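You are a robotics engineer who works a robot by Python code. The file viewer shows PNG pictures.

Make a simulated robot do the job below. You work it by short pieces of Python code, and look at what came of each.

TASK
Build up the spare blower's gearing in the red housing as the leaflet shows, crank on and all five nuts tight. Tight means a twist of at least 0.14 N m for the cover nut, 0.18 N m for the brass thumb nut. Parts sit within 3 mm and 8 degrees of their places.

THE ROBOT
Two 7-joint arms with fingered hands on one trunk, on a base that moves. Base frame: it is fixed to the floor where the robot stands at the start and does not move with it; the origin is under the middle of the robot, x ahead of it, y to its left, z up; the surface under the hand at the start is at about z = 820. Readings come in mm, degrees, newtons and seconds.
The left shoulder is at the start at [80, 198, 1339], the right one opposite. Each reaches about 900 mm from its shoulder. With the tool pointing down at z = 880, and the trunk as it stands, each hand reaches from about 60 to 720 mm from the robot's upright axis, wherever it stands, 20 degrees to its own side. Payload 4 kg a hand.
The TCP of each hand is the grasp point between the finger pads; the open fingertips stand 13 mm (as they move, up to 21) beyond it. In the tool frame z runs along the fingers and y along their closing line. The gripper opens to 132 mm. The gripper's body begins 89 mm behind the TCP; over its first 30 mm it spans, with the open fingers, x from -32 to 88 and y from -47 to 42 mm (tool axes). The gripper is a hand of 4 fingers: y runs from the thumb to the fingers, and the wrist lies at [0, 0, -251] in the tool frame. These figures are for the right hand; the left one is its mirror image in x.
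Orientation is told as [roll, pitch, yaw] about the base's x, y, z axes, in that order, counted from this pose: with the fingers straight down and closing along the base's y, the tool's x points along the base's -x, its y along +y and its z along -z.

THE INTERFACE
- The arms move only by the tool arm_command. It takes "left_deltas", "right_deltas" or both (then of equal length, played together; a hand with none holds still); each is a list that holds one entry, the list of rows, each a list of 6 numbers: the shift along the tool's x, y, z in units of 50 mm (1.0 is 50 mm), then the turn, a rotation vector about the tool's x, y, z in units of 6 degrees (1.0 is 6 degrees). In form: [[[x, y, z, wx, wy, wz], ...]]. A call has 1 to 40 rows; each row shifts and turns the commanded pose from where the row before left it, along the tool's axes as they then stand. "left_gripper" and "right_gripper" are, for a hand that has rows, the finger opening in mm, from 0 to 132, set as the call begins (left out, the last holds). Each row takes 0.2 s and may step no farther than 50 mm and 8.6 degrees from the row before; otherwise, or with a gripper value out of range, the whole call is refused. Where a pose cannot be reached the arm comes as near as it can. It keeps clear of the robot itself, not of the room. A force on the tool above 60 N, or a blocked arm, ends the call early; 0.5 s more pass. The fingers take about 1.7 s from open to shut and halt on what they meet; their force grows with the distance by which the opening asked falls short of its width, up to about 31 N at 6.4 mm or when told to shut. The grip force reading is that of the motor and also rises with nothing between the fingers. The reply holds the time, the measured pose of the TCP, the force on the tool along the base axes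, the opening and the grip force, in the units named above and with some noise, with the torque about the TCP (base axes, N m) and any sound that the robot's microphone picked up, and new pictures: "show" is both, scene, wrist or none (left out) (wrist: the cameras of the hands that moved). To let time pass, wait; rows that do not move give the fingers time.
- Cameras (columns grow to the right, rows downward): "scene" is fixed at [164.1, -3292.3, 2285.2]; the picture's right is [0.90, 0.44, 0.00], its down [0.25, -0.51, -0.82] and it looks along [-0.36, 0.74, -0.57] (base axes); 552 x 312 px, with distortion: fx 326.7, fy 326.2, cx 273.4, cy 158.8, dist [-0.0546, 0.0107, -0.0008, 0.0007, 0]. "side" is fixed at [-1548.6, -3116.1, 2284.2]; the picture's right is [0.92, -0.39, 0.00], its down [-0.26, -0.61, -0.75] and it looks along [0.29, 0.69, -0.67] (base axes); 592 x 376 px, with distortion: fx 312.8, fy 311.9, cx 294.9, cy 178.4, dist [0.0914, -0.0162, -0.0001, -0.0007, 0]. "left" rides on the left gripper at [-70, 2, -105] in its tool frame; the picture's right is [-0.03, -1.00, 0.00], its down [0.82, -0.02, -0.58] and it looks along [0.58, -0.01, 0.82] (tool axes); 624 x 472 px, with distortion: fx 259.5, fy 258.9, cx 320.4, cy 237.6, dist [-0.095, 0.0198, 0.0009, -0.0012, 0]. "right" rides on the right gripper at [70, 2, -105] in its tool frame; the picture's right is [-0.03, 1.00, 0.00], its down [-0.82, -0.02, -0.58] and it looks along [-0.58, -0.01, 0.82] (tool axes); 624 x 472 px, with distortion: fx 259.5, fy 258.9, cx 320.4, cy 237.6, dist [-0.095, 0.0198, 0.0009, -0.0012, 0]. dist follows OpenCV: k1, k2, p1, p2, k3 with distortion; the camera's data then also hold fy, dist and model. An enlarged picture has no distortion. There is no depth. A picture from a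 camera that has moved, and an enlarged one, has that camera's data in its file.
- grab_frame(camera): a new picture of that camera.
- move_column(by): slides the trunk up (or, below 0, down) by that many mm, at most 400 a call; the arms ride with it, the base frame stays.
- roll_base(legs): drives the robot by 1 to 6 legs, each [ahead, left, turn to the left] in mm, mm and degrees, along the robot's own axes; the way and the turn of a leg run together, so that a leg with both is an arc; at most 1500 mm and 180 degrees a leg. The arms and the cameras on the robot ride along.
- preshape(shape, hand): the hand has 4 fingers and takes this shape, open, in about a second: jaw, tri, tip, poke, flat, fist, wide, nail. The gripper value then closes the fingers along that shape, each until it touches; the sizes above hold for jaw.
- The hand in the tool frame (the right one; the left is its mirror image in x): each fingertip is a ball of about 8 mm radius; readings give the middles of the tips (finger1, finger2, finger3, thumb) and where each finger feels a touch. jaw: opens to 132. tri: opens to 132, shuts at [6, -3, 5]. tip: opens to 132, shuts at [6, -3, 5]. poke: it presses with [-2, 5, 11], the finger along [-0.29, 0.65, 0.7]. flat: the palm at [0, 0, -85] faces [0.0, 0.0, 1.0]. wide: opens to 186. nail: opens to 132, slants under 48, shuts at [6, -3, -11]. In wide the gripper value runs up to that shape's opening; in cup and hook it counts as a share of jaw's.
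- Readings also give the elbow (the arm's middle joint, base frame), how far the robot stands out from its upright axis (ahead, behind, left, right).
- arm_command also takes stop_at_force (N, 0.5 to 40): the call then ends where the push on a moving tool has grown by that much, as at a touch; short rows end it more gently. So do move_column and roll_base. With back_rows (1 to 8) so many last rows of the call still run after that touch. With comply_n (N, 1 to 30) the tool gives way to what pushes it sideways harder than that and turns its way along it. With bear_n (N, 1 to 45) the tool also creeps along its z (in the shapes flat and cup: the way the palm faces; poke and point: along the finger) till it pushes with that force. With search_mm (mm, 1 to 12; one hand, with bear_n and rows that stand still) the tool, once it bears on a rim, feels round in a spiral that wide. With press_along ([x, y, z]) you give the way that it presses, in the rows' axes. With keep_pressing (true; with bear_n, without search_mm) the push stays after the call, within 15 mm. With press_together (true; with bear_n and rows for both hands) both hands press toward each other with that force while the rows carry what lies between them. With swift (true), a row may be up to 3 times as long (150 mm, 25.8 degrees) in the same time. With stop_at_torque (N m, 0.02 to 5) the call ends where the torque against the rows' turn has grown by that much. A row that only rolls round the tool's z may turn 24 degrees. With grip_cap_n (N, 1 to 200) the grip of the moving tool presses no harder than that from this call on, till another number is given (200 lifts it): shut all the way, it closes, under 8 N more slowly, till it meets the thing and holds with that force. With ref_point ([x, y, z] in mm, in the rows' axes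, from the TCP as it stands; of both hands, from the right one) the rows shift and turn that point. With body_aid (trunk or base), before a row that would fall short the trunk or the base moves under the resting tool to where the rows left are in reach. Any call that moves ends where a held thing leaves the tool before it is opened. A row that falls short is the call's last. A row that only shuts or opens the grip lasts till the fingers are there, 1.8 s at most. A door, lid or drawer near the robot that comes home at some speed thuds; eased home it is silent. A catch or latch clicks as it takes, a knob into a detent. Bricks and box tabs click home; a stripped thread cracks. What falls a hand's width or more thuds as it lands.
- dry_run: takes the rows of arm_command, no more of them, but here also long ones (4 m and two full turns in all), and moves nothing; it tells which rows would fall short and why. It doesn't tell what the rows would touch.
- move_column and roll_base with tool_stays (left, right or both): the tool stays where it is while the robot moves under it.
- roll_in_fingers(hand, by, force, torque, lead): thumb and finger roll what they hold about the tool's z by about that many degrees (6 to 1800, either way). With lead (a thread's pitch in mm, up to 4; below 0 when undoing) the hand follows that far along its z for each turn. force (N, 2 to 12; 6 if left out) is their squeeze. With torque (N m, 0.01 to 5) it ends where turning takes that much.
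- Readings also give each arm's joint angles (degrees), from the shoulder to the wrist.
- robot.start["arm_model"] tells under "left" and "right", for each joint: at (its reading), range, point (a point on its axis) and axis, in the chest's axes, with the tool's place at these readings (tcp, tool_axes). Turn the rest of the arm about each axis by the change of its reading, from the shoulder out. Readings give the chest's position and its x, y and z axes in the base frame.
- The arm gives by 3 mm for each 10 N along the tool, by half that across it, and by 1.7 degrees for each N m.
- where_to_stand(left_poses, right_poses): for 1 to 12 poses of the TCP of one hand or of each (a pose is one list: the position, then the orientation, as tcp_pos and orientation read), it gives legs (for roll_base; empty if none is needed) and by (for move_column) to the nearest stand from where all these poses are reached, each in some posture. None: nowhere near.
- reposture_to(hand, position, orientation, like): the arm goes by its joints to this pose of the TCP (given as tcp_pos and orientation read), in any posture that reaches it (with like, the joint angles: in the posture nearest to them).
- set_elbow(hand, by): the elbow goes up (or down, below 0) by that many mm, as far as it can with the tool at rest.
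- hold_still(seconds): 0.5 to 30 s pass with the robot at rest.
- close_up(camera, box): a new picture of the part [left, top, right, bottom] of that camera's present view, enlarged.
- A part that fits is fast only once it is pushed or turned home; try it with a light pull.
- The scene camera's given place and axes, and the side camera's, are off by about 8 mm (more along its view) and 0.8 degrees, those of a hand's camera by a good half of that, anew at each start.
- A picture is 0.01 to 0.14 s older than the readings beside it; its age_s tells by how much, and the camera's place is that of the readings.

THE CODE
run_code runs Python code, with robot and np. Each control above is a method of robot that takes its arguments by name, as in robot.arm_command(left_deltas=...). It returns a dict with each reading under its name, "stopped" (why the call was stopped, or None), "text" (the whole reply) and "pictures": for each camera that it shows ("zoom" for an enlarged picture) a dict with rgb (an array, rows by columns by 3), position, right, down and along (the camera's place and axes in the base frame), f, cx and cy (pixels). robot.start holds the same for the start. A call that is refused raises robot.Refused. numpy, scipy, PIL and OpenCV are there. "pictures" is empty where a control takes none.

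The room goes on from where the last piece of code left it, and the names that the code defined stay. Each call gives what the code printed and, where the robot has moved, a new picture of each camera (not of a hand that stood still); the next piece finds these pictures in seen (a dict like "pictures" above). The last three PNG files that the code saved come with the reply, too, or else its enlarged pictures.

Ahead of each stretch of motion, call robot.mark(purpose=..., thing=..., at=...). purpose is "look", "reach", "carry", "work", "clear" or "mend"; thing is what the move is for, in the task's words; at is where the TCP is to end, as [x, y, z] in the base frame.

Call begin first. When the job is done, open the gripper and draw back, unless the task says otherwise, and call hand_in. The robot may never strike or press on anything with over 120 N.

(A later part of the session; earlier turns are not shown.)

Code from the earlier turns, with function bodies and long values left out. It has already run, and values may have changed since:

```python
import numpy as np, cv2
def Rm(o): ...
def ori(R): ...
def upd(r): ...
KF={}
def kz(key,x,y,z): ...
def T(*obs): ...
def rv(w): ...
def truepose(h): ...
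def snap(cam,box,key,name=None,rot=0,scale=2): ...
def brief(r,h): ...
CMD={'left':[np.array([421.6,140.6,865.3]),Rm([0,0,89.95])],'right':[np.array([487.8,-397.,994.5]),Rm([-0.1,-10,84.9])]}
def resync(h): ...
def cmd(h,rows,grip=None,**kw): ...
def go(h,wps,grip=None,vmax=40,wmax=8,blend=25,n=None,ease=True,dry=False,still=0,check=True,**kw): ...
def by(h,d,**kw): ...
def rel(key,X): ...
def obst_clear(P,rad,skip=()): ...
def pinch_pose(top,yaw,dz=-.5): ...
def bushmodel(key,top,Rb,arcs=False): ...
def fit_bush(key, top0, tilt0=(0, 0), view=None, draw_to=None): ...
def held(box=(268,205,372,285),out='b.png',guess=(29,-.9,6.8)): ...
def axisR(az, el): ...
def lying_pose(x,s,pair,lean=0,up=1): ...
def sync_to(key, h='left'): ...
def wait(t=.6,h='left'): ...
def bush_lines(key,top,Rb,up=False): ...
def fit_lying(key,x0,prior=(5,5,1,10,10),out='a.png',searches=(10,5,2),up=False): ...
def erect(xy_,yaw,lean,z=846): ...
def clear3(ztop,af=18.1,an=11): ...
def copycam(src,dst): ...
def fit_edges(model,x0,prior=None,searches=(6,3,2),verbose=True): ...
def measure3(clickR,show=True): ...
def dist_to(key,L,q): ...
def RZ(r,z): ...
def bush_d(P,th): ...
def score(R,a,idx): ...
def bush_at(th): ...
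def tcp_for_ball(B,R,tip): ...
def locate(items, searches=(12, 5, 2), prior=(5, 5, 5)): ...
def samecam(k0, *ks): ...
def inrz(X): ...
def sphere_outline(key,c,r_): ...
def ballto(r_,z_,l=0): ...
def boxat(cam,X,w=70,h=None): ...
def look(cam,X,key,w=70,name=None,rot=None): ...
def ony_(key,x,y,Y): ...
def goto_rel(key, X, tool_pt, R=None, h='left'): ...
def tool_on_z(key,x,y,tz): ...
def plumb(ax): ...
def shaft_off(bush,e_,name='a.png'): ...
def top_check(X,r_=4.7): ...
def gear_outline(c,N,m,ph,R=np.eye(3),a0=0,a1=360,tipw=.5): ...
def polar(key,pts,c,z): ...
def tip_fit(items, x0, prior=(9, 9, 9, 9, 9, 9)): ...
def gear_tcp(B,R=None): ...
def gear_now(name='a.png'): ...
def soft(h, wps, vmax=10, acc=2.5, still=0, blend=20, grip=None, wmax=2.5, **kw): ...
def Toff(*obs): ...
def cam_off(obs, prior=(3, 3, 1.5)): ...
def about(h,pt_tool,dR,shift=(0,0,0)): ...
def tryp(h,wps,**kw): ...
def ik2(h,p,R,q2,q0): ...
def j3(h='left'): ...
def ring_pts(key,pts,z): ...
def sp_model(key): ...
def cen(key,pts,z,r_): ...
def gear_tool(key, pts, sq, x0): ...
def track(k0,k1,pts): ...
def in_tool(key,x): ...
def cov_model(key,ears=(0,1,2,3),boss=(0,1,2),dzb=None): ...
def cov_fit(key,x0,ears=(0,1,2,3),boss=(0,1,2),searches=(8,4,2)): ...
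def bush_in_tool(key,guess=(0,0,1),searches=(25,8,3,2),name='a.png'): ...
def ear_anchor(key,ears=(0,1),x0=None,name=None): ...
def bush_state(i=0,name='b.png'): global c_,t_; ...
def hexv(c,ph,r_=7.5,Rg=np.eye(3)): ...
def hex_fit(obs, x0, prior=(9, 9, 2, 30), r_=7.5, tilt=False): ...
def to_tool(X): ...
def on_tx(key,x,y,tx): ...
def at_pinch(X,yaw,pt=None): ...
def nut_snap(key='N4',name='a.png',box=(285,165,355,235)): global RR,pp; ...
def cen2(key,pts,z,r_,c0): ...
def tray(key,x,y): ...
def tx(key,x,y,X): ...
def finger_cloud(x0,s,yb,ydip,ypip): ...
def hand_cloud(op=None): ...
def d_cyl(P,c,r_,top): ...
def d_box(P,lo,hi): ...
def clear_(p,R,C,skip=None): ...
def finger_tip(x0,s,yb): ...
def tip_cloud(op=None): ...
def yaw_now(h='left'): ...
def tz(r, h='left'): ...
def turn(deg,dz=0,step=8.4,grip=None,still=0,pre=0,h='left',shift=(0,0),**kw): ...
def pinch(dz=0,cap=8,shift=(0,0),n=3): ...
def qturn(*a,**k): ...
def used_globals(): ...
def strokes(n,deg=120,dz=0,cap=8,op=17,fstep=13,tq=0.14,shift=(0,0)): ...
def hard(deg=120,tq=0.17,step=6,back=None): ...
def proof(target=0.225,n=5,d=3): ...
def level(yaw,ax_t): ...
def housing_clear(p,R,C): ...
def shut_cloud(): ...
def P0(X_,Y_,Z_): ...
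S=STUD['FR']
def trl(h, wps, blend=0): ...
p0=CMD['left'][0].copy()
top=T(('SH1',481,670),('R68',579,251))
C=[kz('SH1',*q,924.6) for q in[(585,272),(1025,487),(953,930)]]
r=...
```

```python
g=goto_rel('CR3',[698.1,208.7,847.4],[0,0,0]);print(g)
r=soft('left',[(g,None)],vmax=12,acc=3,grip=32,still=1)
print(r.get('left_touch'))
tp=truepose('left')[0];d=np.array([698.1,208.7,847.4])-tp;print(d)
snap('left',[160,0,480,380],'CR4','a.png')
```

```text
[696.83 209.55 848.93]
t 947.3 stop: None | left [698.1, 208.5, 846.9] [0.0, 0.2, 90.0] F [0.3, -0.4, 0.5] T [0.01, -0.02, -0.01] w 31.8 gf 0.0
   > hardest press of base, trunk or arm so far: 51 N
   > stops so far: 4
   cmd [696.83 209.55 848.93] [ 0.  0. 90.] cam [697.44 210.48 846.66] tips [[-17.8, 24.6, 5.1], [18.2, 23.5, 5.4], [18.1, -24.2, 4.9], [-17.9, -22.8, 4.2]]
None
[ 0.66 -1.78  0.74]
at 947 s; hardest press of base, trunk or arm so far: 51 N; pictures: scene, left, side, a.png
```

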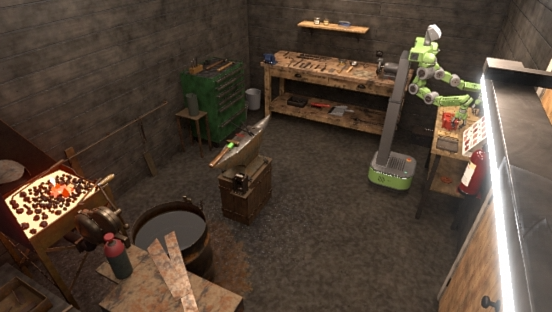

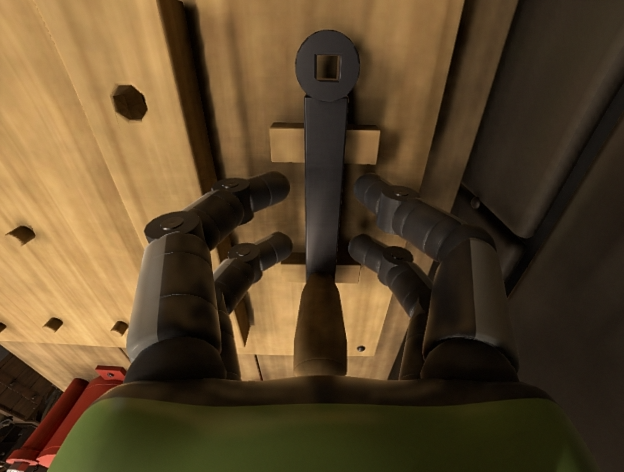

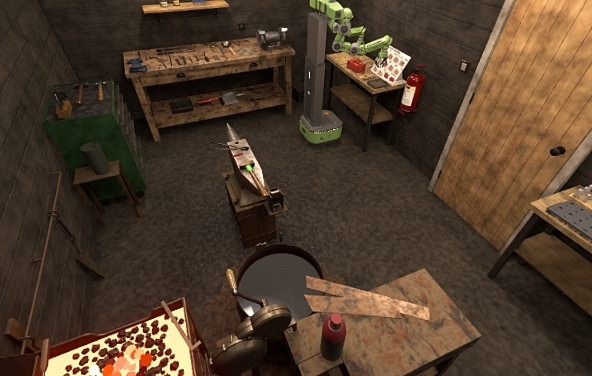

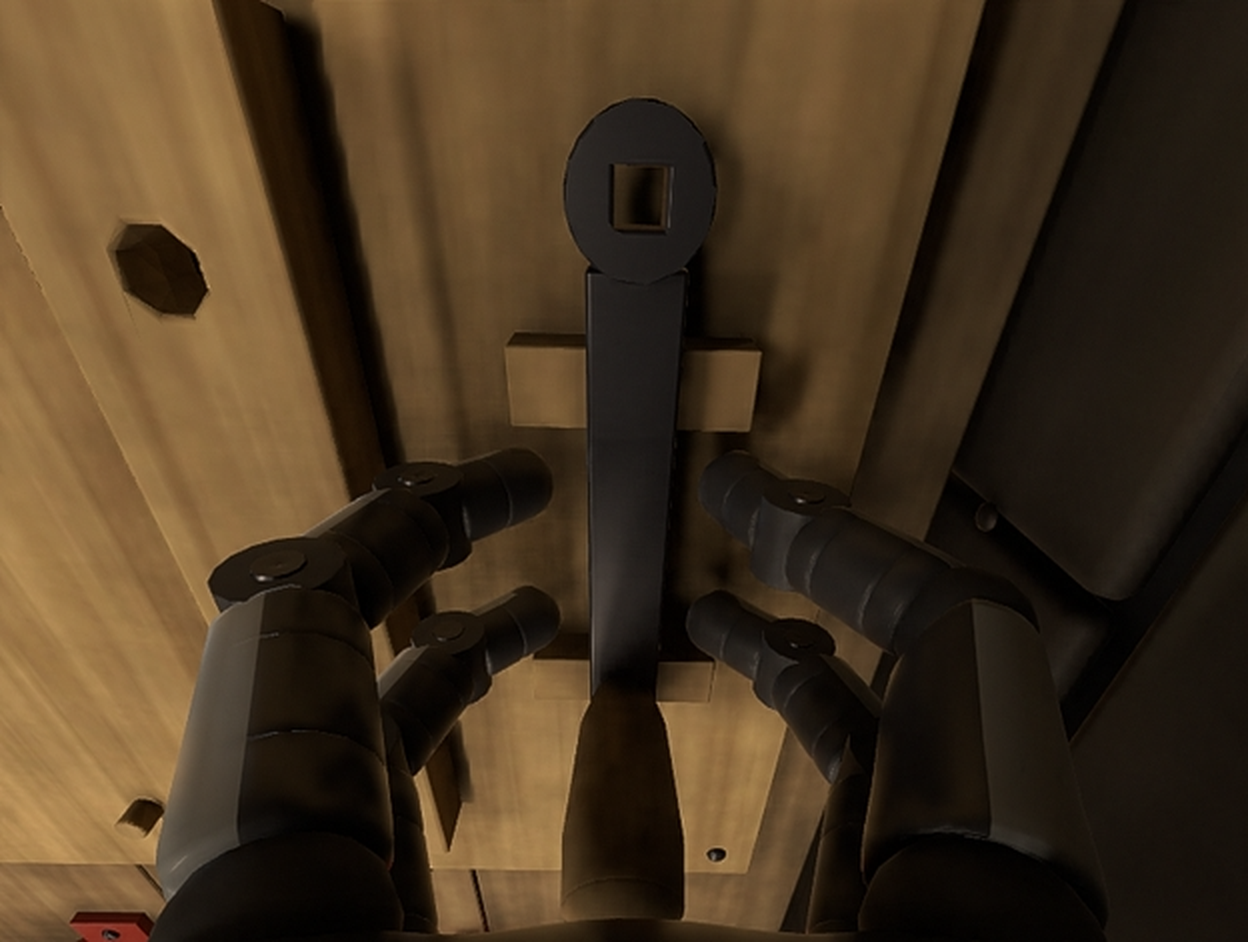

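```python
r=pinch(dz=-0.4,cap=200,shift=(0.6,0),n=4)
snap('left',[160,0,480,380],'CR5','a.png')
robot.mark(purpose='carry',thing='crank',at=[458.5,-24,922])
r=soft('left',[(CMD['left'][0]+[0,0,25],None)],vmax=8,acc=2,still=2)
print(r.get('left_touch'))
snap('left',[160,0,480,380],'CR6','b.png')
```

```text
t 949.9 stop: None | left [698.3, 208.2, 848.5] [0.0, 0.2, 90.0] F [-0.3, -0.6, -0.2] T [0.0, 0.01, -0.01] w 12.5 gf 31.0
   > left_mean force: [-0.04, 0.02, 0.28]
   > left_touch: [[-17.8, 9.9, 4.4], [17.6, 10.3, 5.3], [17.7, -7.5, 3.9], [-17.6, -8.2, 5.3]]
   > right_mean force: [0.18, -0.34, 0.01]
   > hardest press of base, trunk or arm so far: 51 N
   > stops so far: 4
   cmd [697.43 209.55 849.33] [ 0.  0. 90.] cam [697.72 208.59 848.04] tips [[-17.8, 14.4, 4.9], [18.8, 14.0, 5.4], [17.8, -12.7, 4.4], [-18.6, -12.3, 4.1]]
    [[-17.8, 9.9, 4.4], [17.6, 10.3, 5.3], [17.7, -7.5, 3.9], [-17.6, -8.2, 5.3]]
t 951.7 stop: None | left [699.2, 208.9, 874.4] [-0.1, 0.2, 90.0] F [0.3, -0.3, -1.3] T [-0.03, 0.03, 0.0] w 12.5 gf 30.7
   > left_mean force: [0.01, -0.06, -1.73]
   > left_touch: [[-17.6, 9.8, 5.2], [18.4, 9.2, 5.6], [17.6, -7.9, 4.1], [-17.3, -8.0, 4.3]]
   > right_mean force: [-0.04, -0.1, -0.16]
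   > hardest press of base, trunk or arm so far: 51 N
   > stops so far: 4
   cmd [697.43 209.55 874.33] [ 0.  0. 90.] cam [698.86 210.07 873.41] tips [[-17.8, 14.4, 4.9], [18.8, 14.0, 5.4], [17.8, -12.7, 4.4], [-18.6, -12.3, 4.1]]
[[-17.6, 9.8, 5.2], [18.4, 9.2, 5.6], [17.6, -7.9, 4.1], [-17.3, -8.0, 4.3]]
at 952 s; hardest press of base, trunk or arm so far: 51 N; pictures: scene, left, side, a.png, b.png
```

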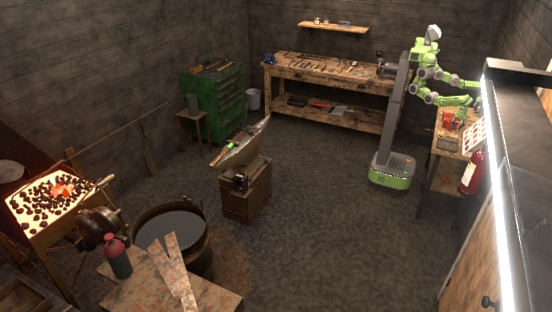

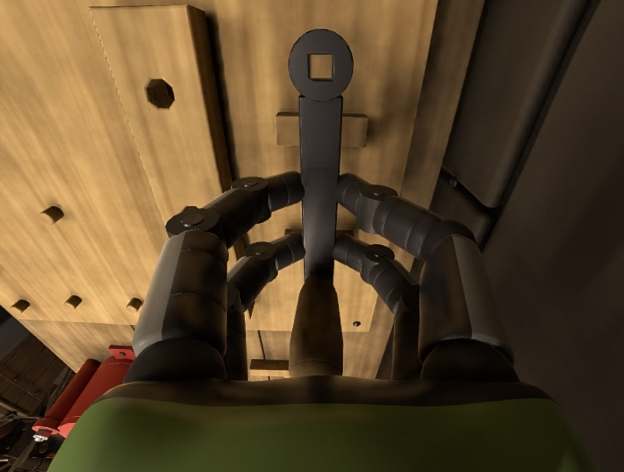

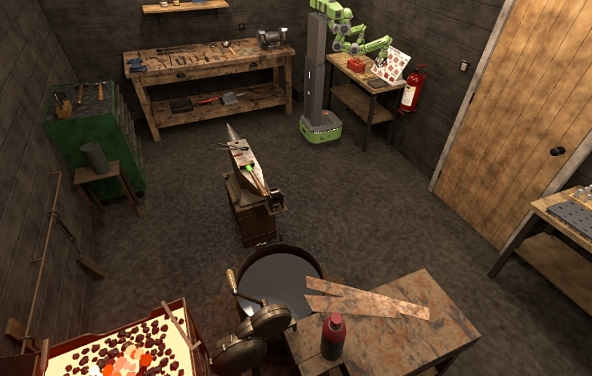

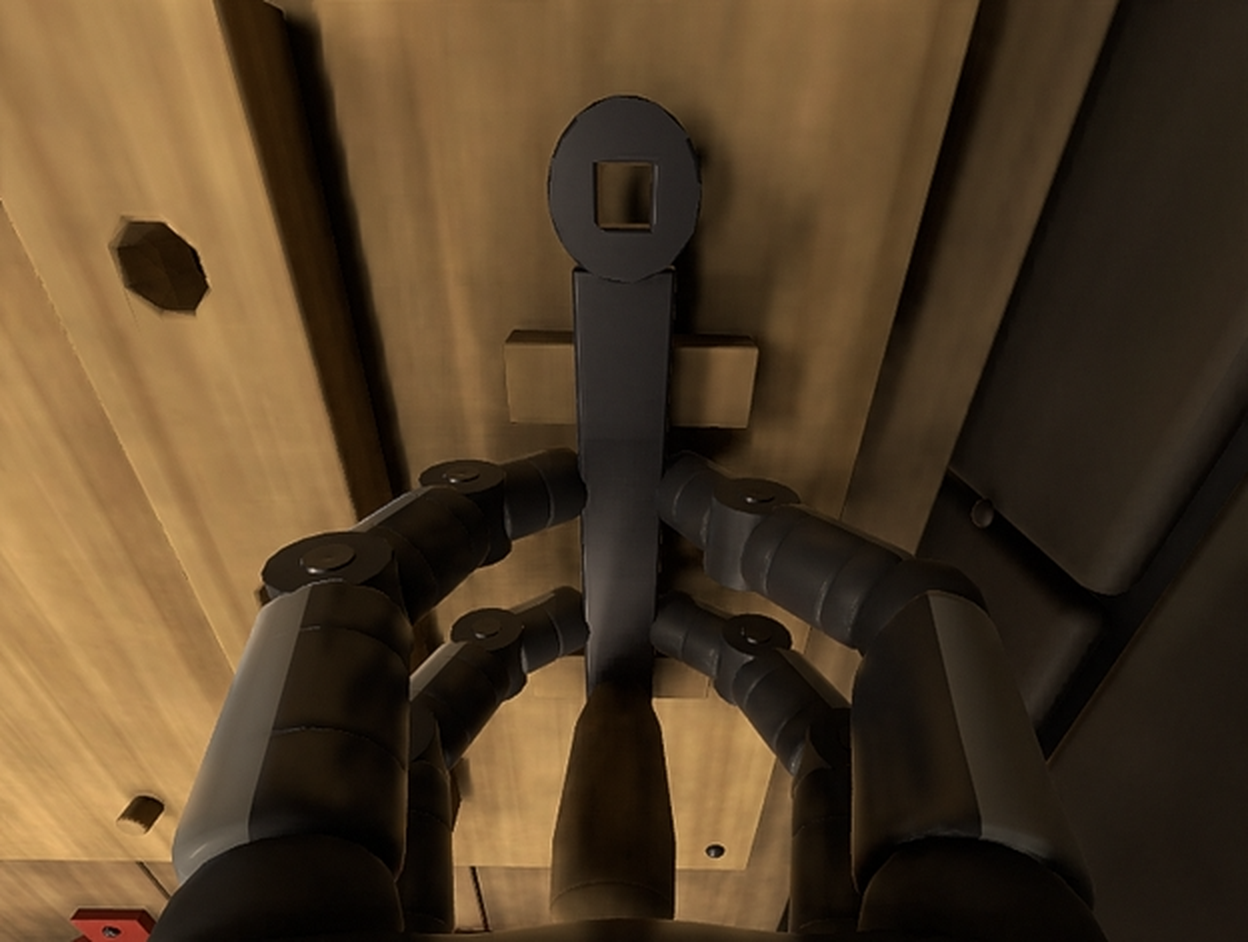

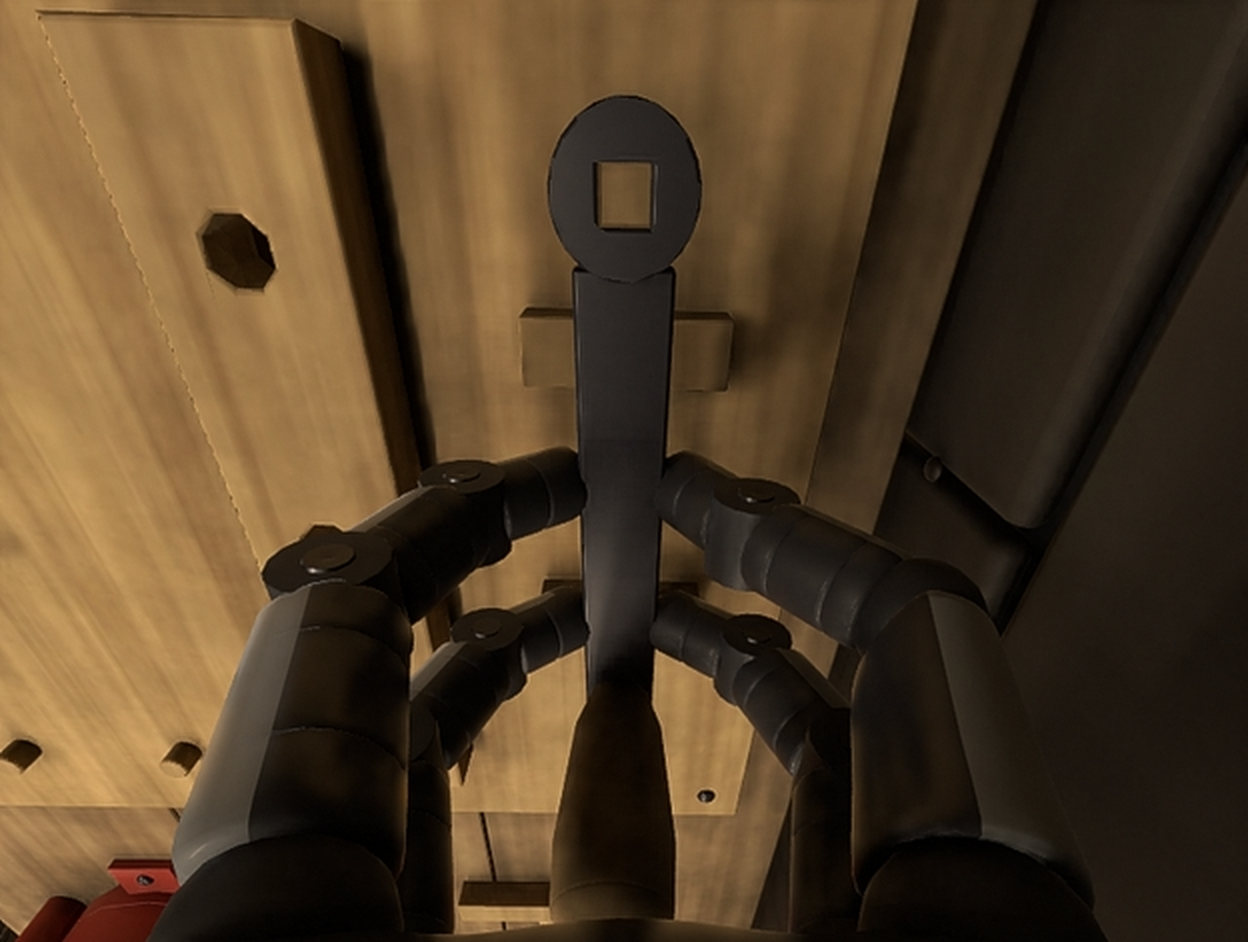

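```python
p5,R5=KF['CR5']['tcp']
hub=R5.T@(kz('CR5',626,195,847.7)-p5);print('hub top in tool',hub)
Q=[R5.T@(kz('CR5',*q,847)-p5) for q in((573,280),(676,280),(586,690),(653,690))];m0=(Q[0]+Q[1])/2;m1=(Q[2]+Q[3])/2
ang=np.degrees(np.arctan2((m1-m0)[1],(m1-m0)[0]));print('arm angle in tool',ang,m0,m1)
SH=np.array([458.6,-92.3])
yawC=270-1.2+ang   # tool z points down: a positive tool angle is clockwise from above
Rc=Rm([0,0,yawC]);g=np.r_[SH,958]-Rc@hub;print(yawC,g)
r=soft('left',[([690,205,925],[0,0,100]),([580,110,965],[0,0,185]),([g[0]+4,g[1]+6,966],[0,0,yawC-3]),(g,Rc)],vmax=26,acc=5,wmax=7.5,blend=25,still=2)
print(r.get('left_touch'))
snap('left',[265,15,375,125],'CR7','a.png');print(KF['CR7']['tcp'][0],ori(KF['CR7']['tcp'][1]))
look('right',[*SH,942],'R69',40,'b.png')
```

```text
hub top in tool [-69.99   1.56   0.09]
arm angle in tool -0.5009228569989675 [-58.13   1.52   0.83] [38.93  0.67  1.18]
268.29907714300106 [459.12 -22.29 958.09]
t 958.7 stop: None | left [460.1, -23.1, 957.8] [0.0, 0.1, -92.0] F [0.2, -1.5, -1.9] T [0.03, 0.01, -0.01] w 12.6 gf 31.3
   > left_mean force: [0.16, 0.11, -1.32]
   > left_touch: [[-17.8, 10.2, 5.0], [18.2, 9.1, 4.6], [17.5, -8.8, 4.1], [-18.5, -8.0, 4.8]]
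   > right_mean force: [-0.1, 0.19, -0.29]
   > hardest press of base, trunk or arm so far: 51 N
   > stops so far: 4
   cmd [459.12 -22.29 958.09] [  0.    0.  -91.7] cam [459.28 -22.06 956.89] tips [[-17.7, 13.8, 5.3], [18.8, 14.0, 5.4], [17.8, -12.7, 4.4], [-18.6, -12.3, 4.1]]
[[-17.8, 10.2, 5.0], [18.2, 9.1, 4.6], [17.5, -8.8, 4.1], [-18.5, -8.0, 4.8]]
[459.28 -22.06 956.89] [  0.03  -0.17 -91.83]
at 959 s; hardest press of base, trunk or arm so far: 51 N; pictures: scene, left, side, a.png, b.png
```

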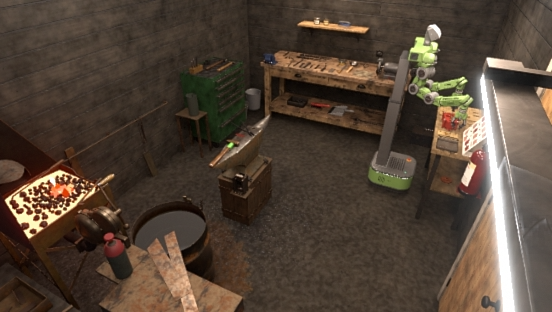

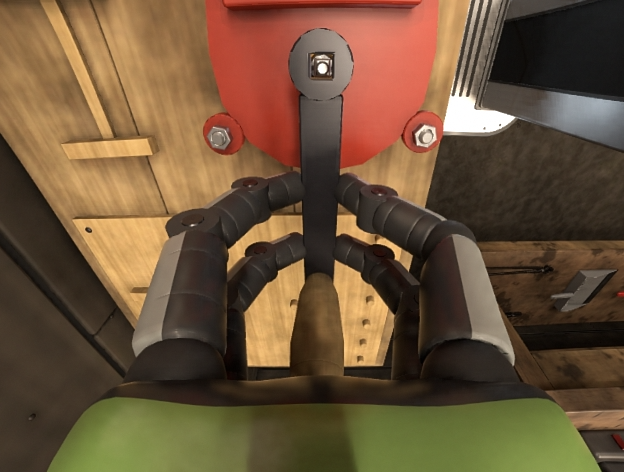

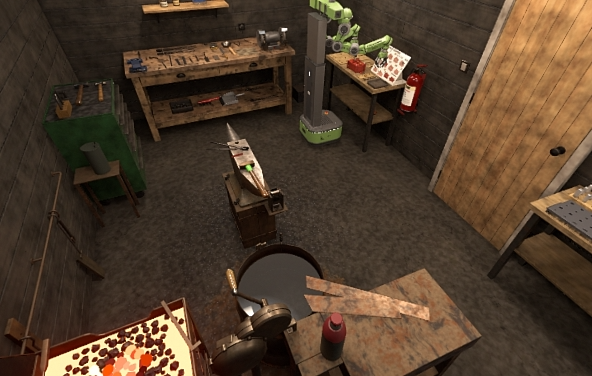

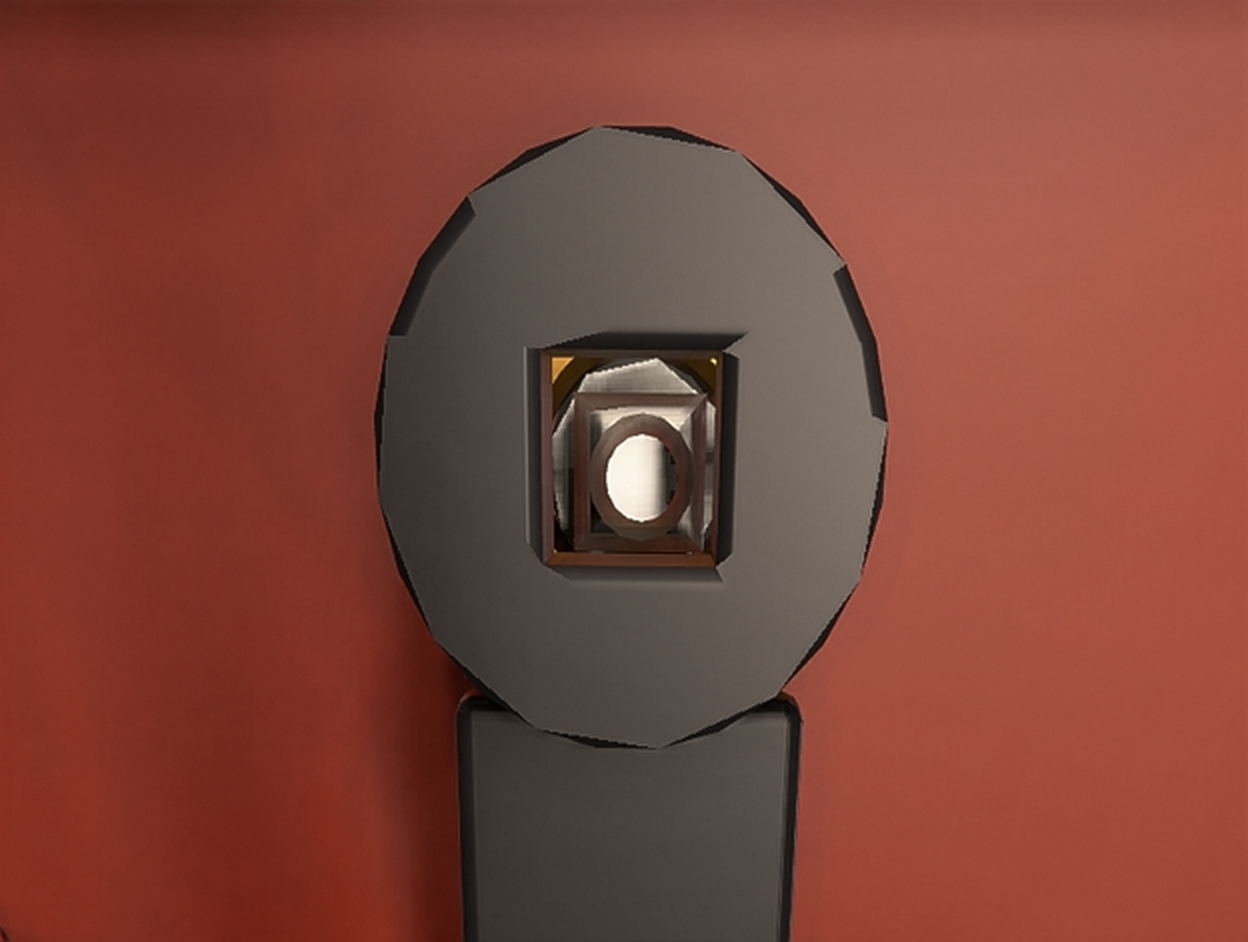

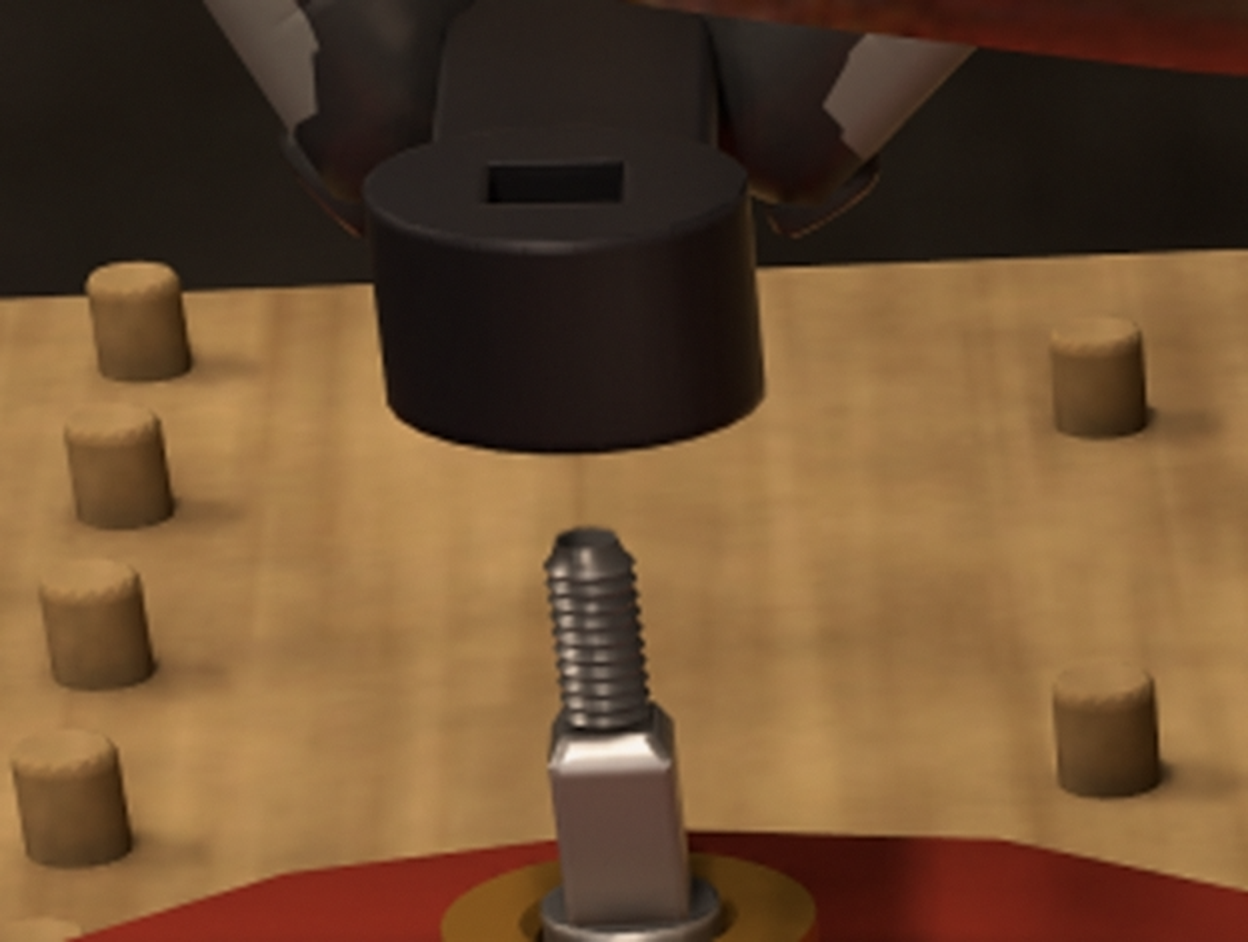

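```python
zt=KF['CR7']['tcp'][0][2]
H=np.array([kz('CR7',*q,zt-0.6) for q in((541,348),(724,351),(718,567),(543,565))]);Sq=np.array([kz('CR7',*q,925) for q in((575,393),(707,394),(704,553),(575,550))])
def sqa(Q): return [round(float((np.degrees(np.arctan2(*(Q[(i+1)%4]-Q[i])[1::-1]))+45)%90-45),1) for i in range(4)],[round(float(np.linalg.norm(Q[(i+1)%4]-Q[i])),2) for i in range(4)]
print(H.mean(0),sqa(H));print(Sq.mean(0),sqa(Sq));print('tip',kz('CR7',642,478,937.7))
d=(Sq.mean(0)-H.mean(0))[:2];print(d)
p0=CMD['left'][0].copy()
r=go('left',[(p0+[*(d*0.9),-6],None),(p0+[*(d*0.9),-15],None)],vmax=3,blend=3,still=2,stop_at_force=2.5)
snap('left',[265,15,375,125],'CR8','a.png');print(KF['CR8']['tcp'][0],ori(KF['CR8']['tcp'][1]))
look('right',[*SH,932],'R70',40,'b.png')
```

```text
[458.71 -92.06 956.29] ([-1.4, -0.9, -1.2, -1.4], [8.44, 8.42, 8.51, 8.45])
[457.95 -90.69 925.  ] ([-1.0, -0.5, -1.8, -1.5], [7.87, 7.98, 8.0, 7.87])
tip [458.   -90.85 937.7 ]
[-0.76  1.36]
t 960.7 stop: None | left [458.1, -21.5, 942.0] [0.0, 0.1, -92.1] F [1.1, -1.4, -1.6] T [0.03, -0.01, 0.0] w 12.6 gf 31.1
   > left_mean force: [-0.11, 0.12, -1.3]
   > left_touch: [[-18.5, 10.1, 4.8], [17.6, 8.8, 4.9], [18.4, -9.5, 4.2], [-17.8, -8.2, 5.1]]
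   > right_mean force: [0.04, 0.19, -0.47]
   > hardest press of base, trunk or arm so far: 51 N
   > stops so far: 4
   cmd [458.43 -21.06 943.09] [  0.    0.  -91.7] cam [459.15 -21.53 941.38] tips [[-17.7, 13.8, 5.3], [18.8, 14.0, 5.4], [17.8, -12.7, 4.4], [-18.6, -12.3, 4.1]]
[459.15 -21.53 941.38] [  0.02  -0.1  -91.98]
at 961 s; hardest press of base, trunk or arm so far: 51 N; pictures: scene, left, side, a.png, b.png
```

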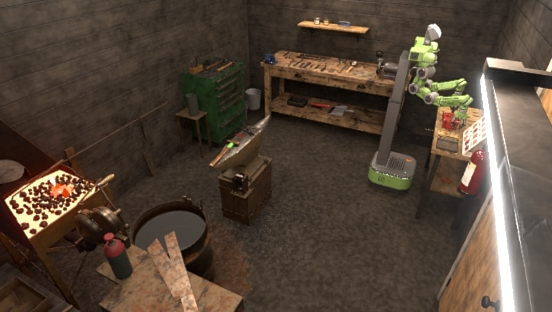

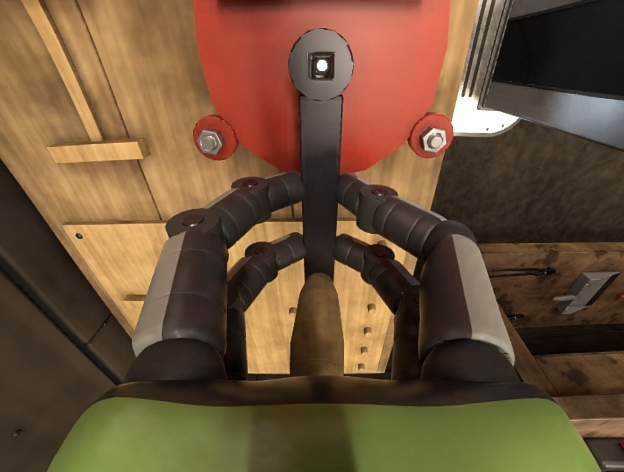

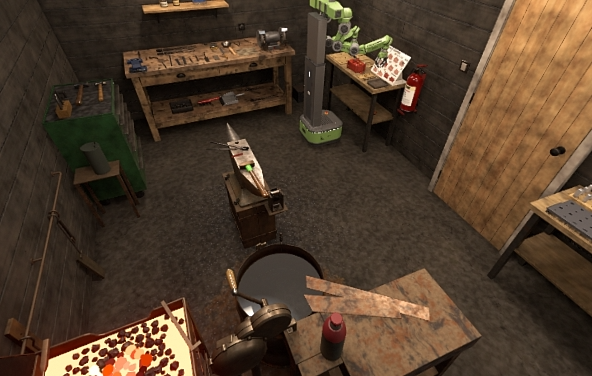

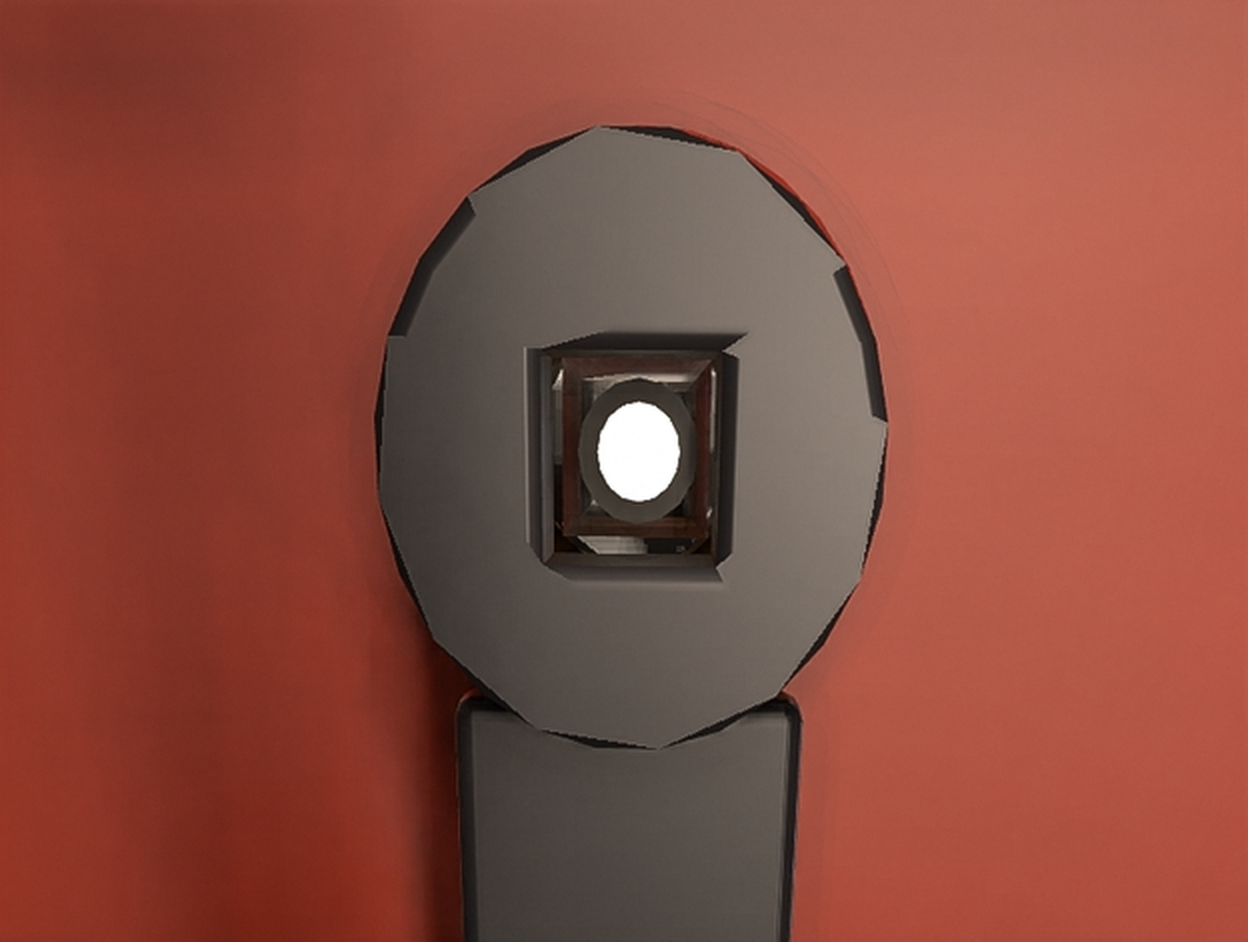

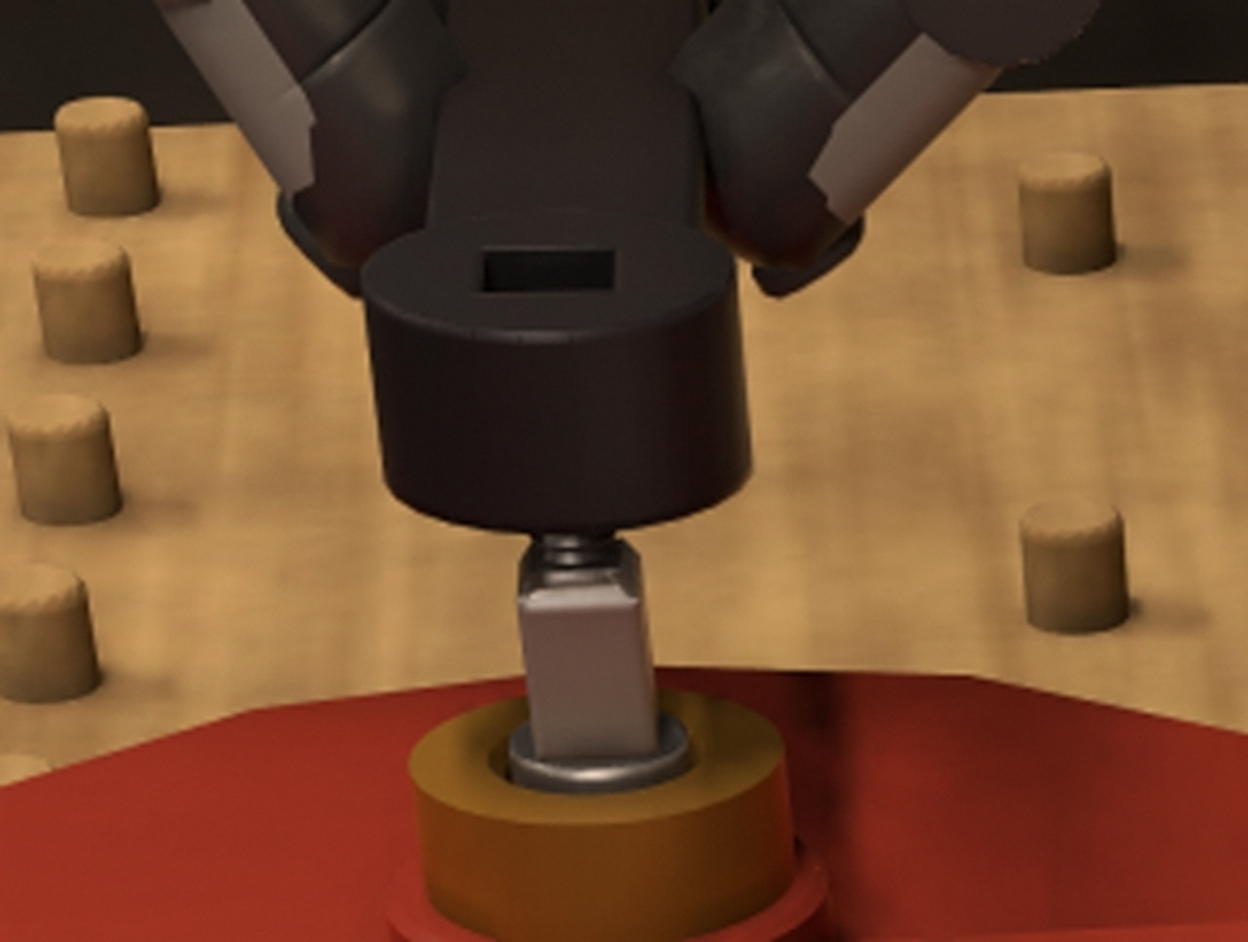

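```python
p0=CMD['left'][0].copy()
r=go('left',[(p0+[-0.1,-0.25,-3],None),(p0+[-0.1,-0.25,-18.5],None)],vmax=2,blend=2,still=2,stop_at_force=3)
snap('left',[265,15,375,125],'CR9','a.png');print(KF['CR9']['tcp'][0],ori(KF['CR9']['tcp'][1]))
look('right',[*SH,925],'R71',40,'b.png')
```

```text
t 963.5 stop: None | left [457.7, -20.9, 923.7] [0.1, -0.2, -92.0] F [0.3, -0.5, 1.1] T [-0.14, -0.01, 0.05] w 12.6 gf 31.2
   > left_mean force: [0.2, -0.24, 0.65]
   > left_touch: [[-17.8, 10.0, 5.4], [17.6, 9.3, 5.1], [17.5, -8.6, 3.5], [-18.3, -7.7, 5.1]]
   > right_mean force: [-0.06, -0.03, -0.11]
   > hardest press of base, trunk or arm so far: 51 N
   > stops so far: 4
   cmd [458.33 -21.31 924.59] [  0.    0.  -91.7] cam [457.8  -23.08 923.52] tips [[-17.7, 13.8, 5.3], [18.8, 14.0, 5.4], [17.8, -12.7, 4.4], [-18.6, -12.3, 4.1]]
[457.8  -23.08 923.52] [  0.11  -0.4  -91.89]
at 964 s; hardest press of base, trunk or arm so far: 51 N; pictures: scene, left, side, a.png, b.png
```

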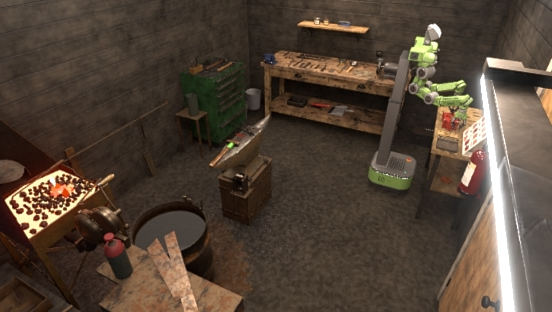

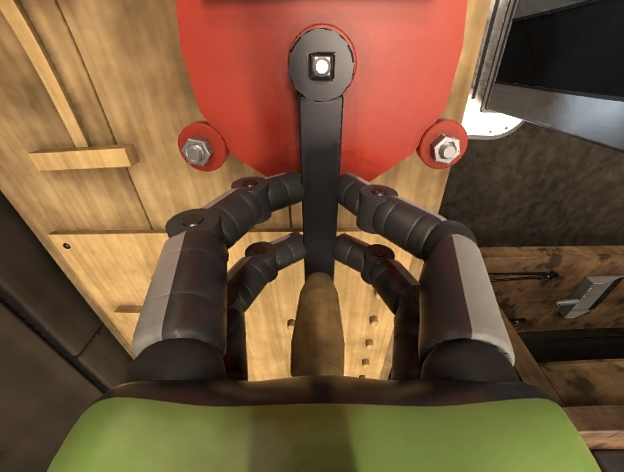

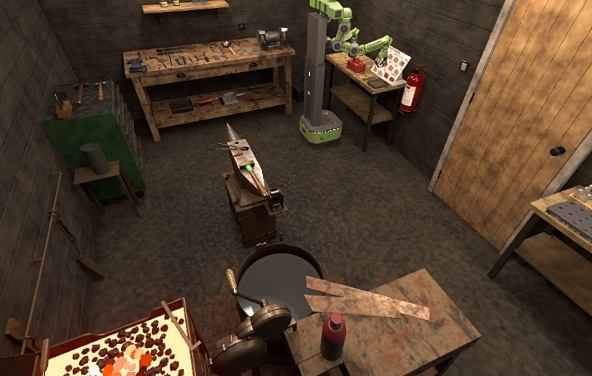

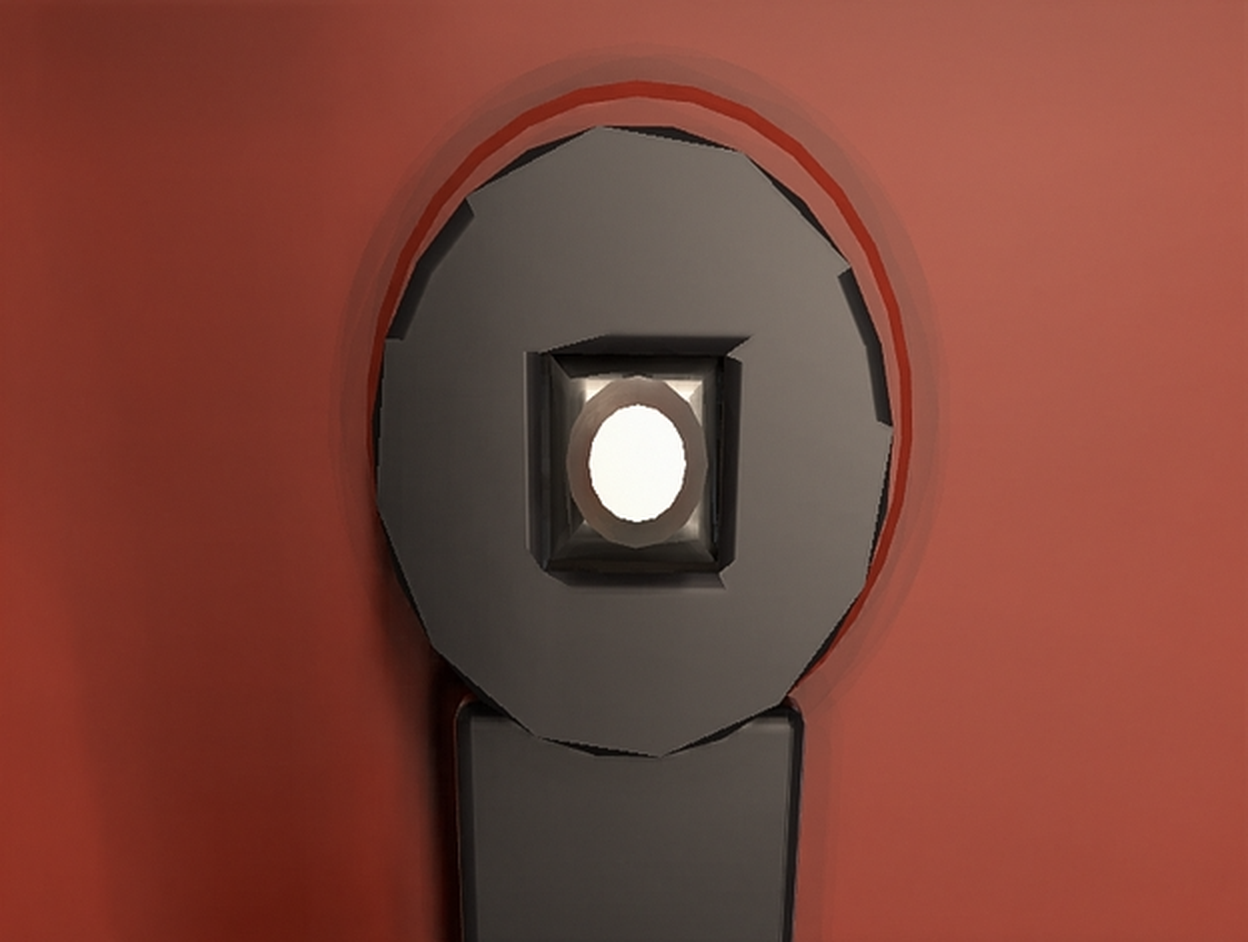

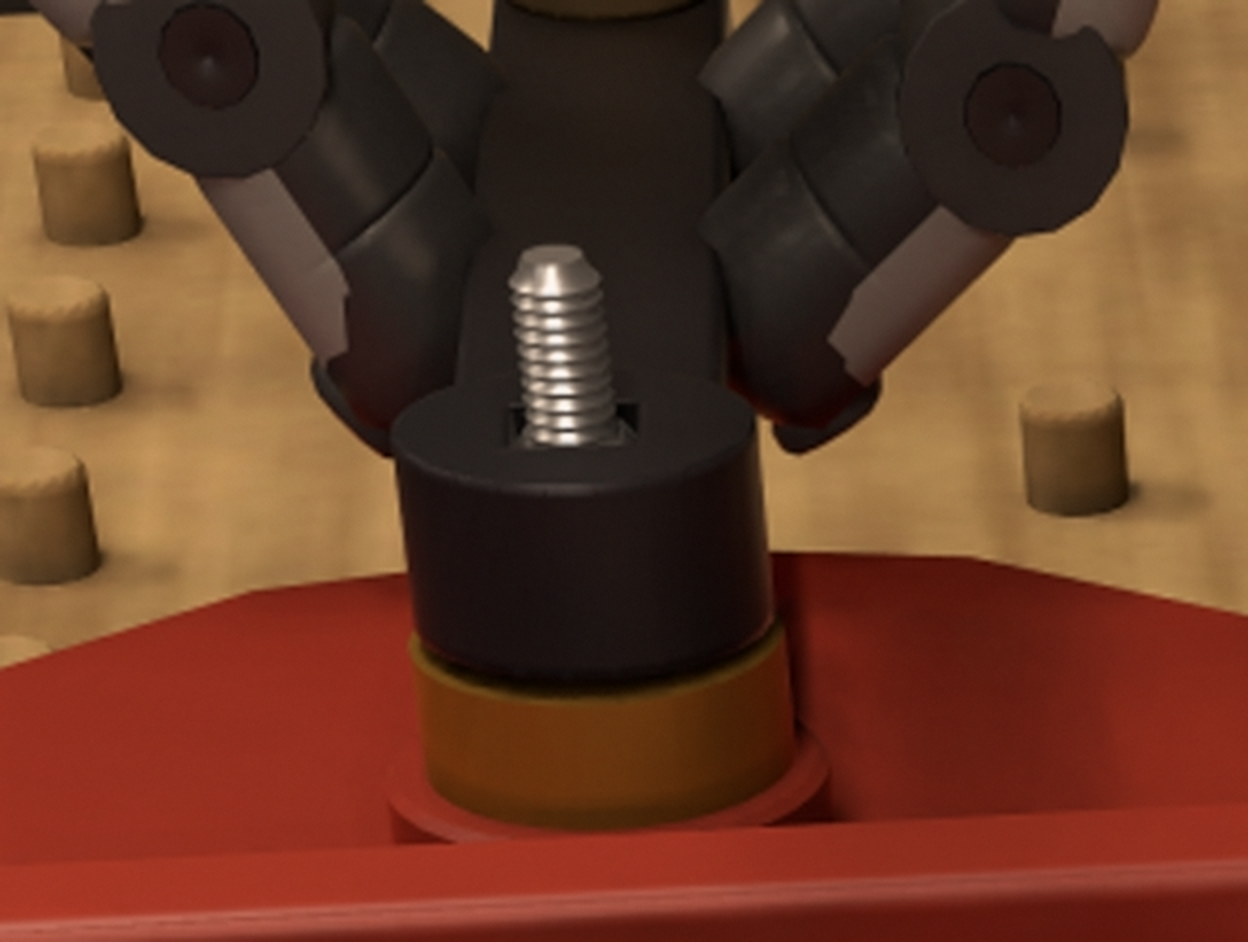

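```python
Rh=rv([-45,0,0])@Rm([0,0,268.5])
KN=np.array([461,21.5,966.])
g=KN-Rh@np.array([-18,0.7,5]);print(g)
robot.mark(purpose='reach',thing='crank knob',at=[float(q) for q in g.round()])
r=cmd('left',[[0.]*6],grip=44)
look('right',[*SH,935],'R72',60,'a.png')
p0=CMD['left'][0].copy()
r=go('left',[(p0+[0.5,8,12],rv([-8,0,0])@Rm([0,0,268.5])),(g,Rh)],vmax=14,wmax=6,blend=10,still=1,stop_at_force=None) if False else soft('left',[(p0+[0.5,8,12],rv([-8,0,0])@Rm([0,0,268.5])),(g,Rh)],vmax=14,acc=4,wmax=6,blend=10,still=1)
snap('left',[200,10,440,300],'CR10','b.png');print(KF['CR10']['tcp'][0],ori(KF['CR10']['tcp'][1]))
look('right',[459,-30,950],'R73',70,'c.png')
```

```text
[460.77  37.77 956.8 ]
t 964.9 stop: None | left [457.6, -20.6, 923.3] [0.0, 0.0, -92.1] F [0.2, -0.1, 0.4] T [-0.02, -0.02, 0.04] w 43.8 gf 0.0
   > left_mean force: [0.14, -0.13, 0.01]
   > right_mean force: [0.0, 0.11, -0.1]
   > hardest press of base, trunk or arm so far: 51 N
   > stops so far: 4
   cmd [458.33 -21.31 924.59] [  0.    0.  -91.7] cam [457.52 -21.25 923.53] tips [[-18.2, 30.0, 5.4], [18.5, 30.2, 5.7], [18.2, -30.1, 4.8], [-18.4, -29.2, 5.0]]
t 967.4 stop: None | left [461.2, 39.2, 956.2] [1.7, -45.1, -92.5] F [-0.1, -0.4, 0.0] T [-0.02, 0.0, 0.01] w 44.3 gf 0.1
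   > hardest press of base, trunk or arm so far: 51 N
   > stops so far: 4
   cmd [460.77  37.77 956.8 ] [  1.5  -44.98 -92.12] cam [460.89  36.4  957.49] tips [[-18.2, 30.0, 5.4], [18.5, 30.2, 5.7], [18.2, -30.1, 4.8], [-17.5, -30.2, 4.0]]
[460.89  36.4  957.49] [  1.74 -45.32 -92.27]
at 967 s; hardest press of base, trunk or arm so far: 51 N; pictures: scene, left, side, a.png, b.png, c.png
```

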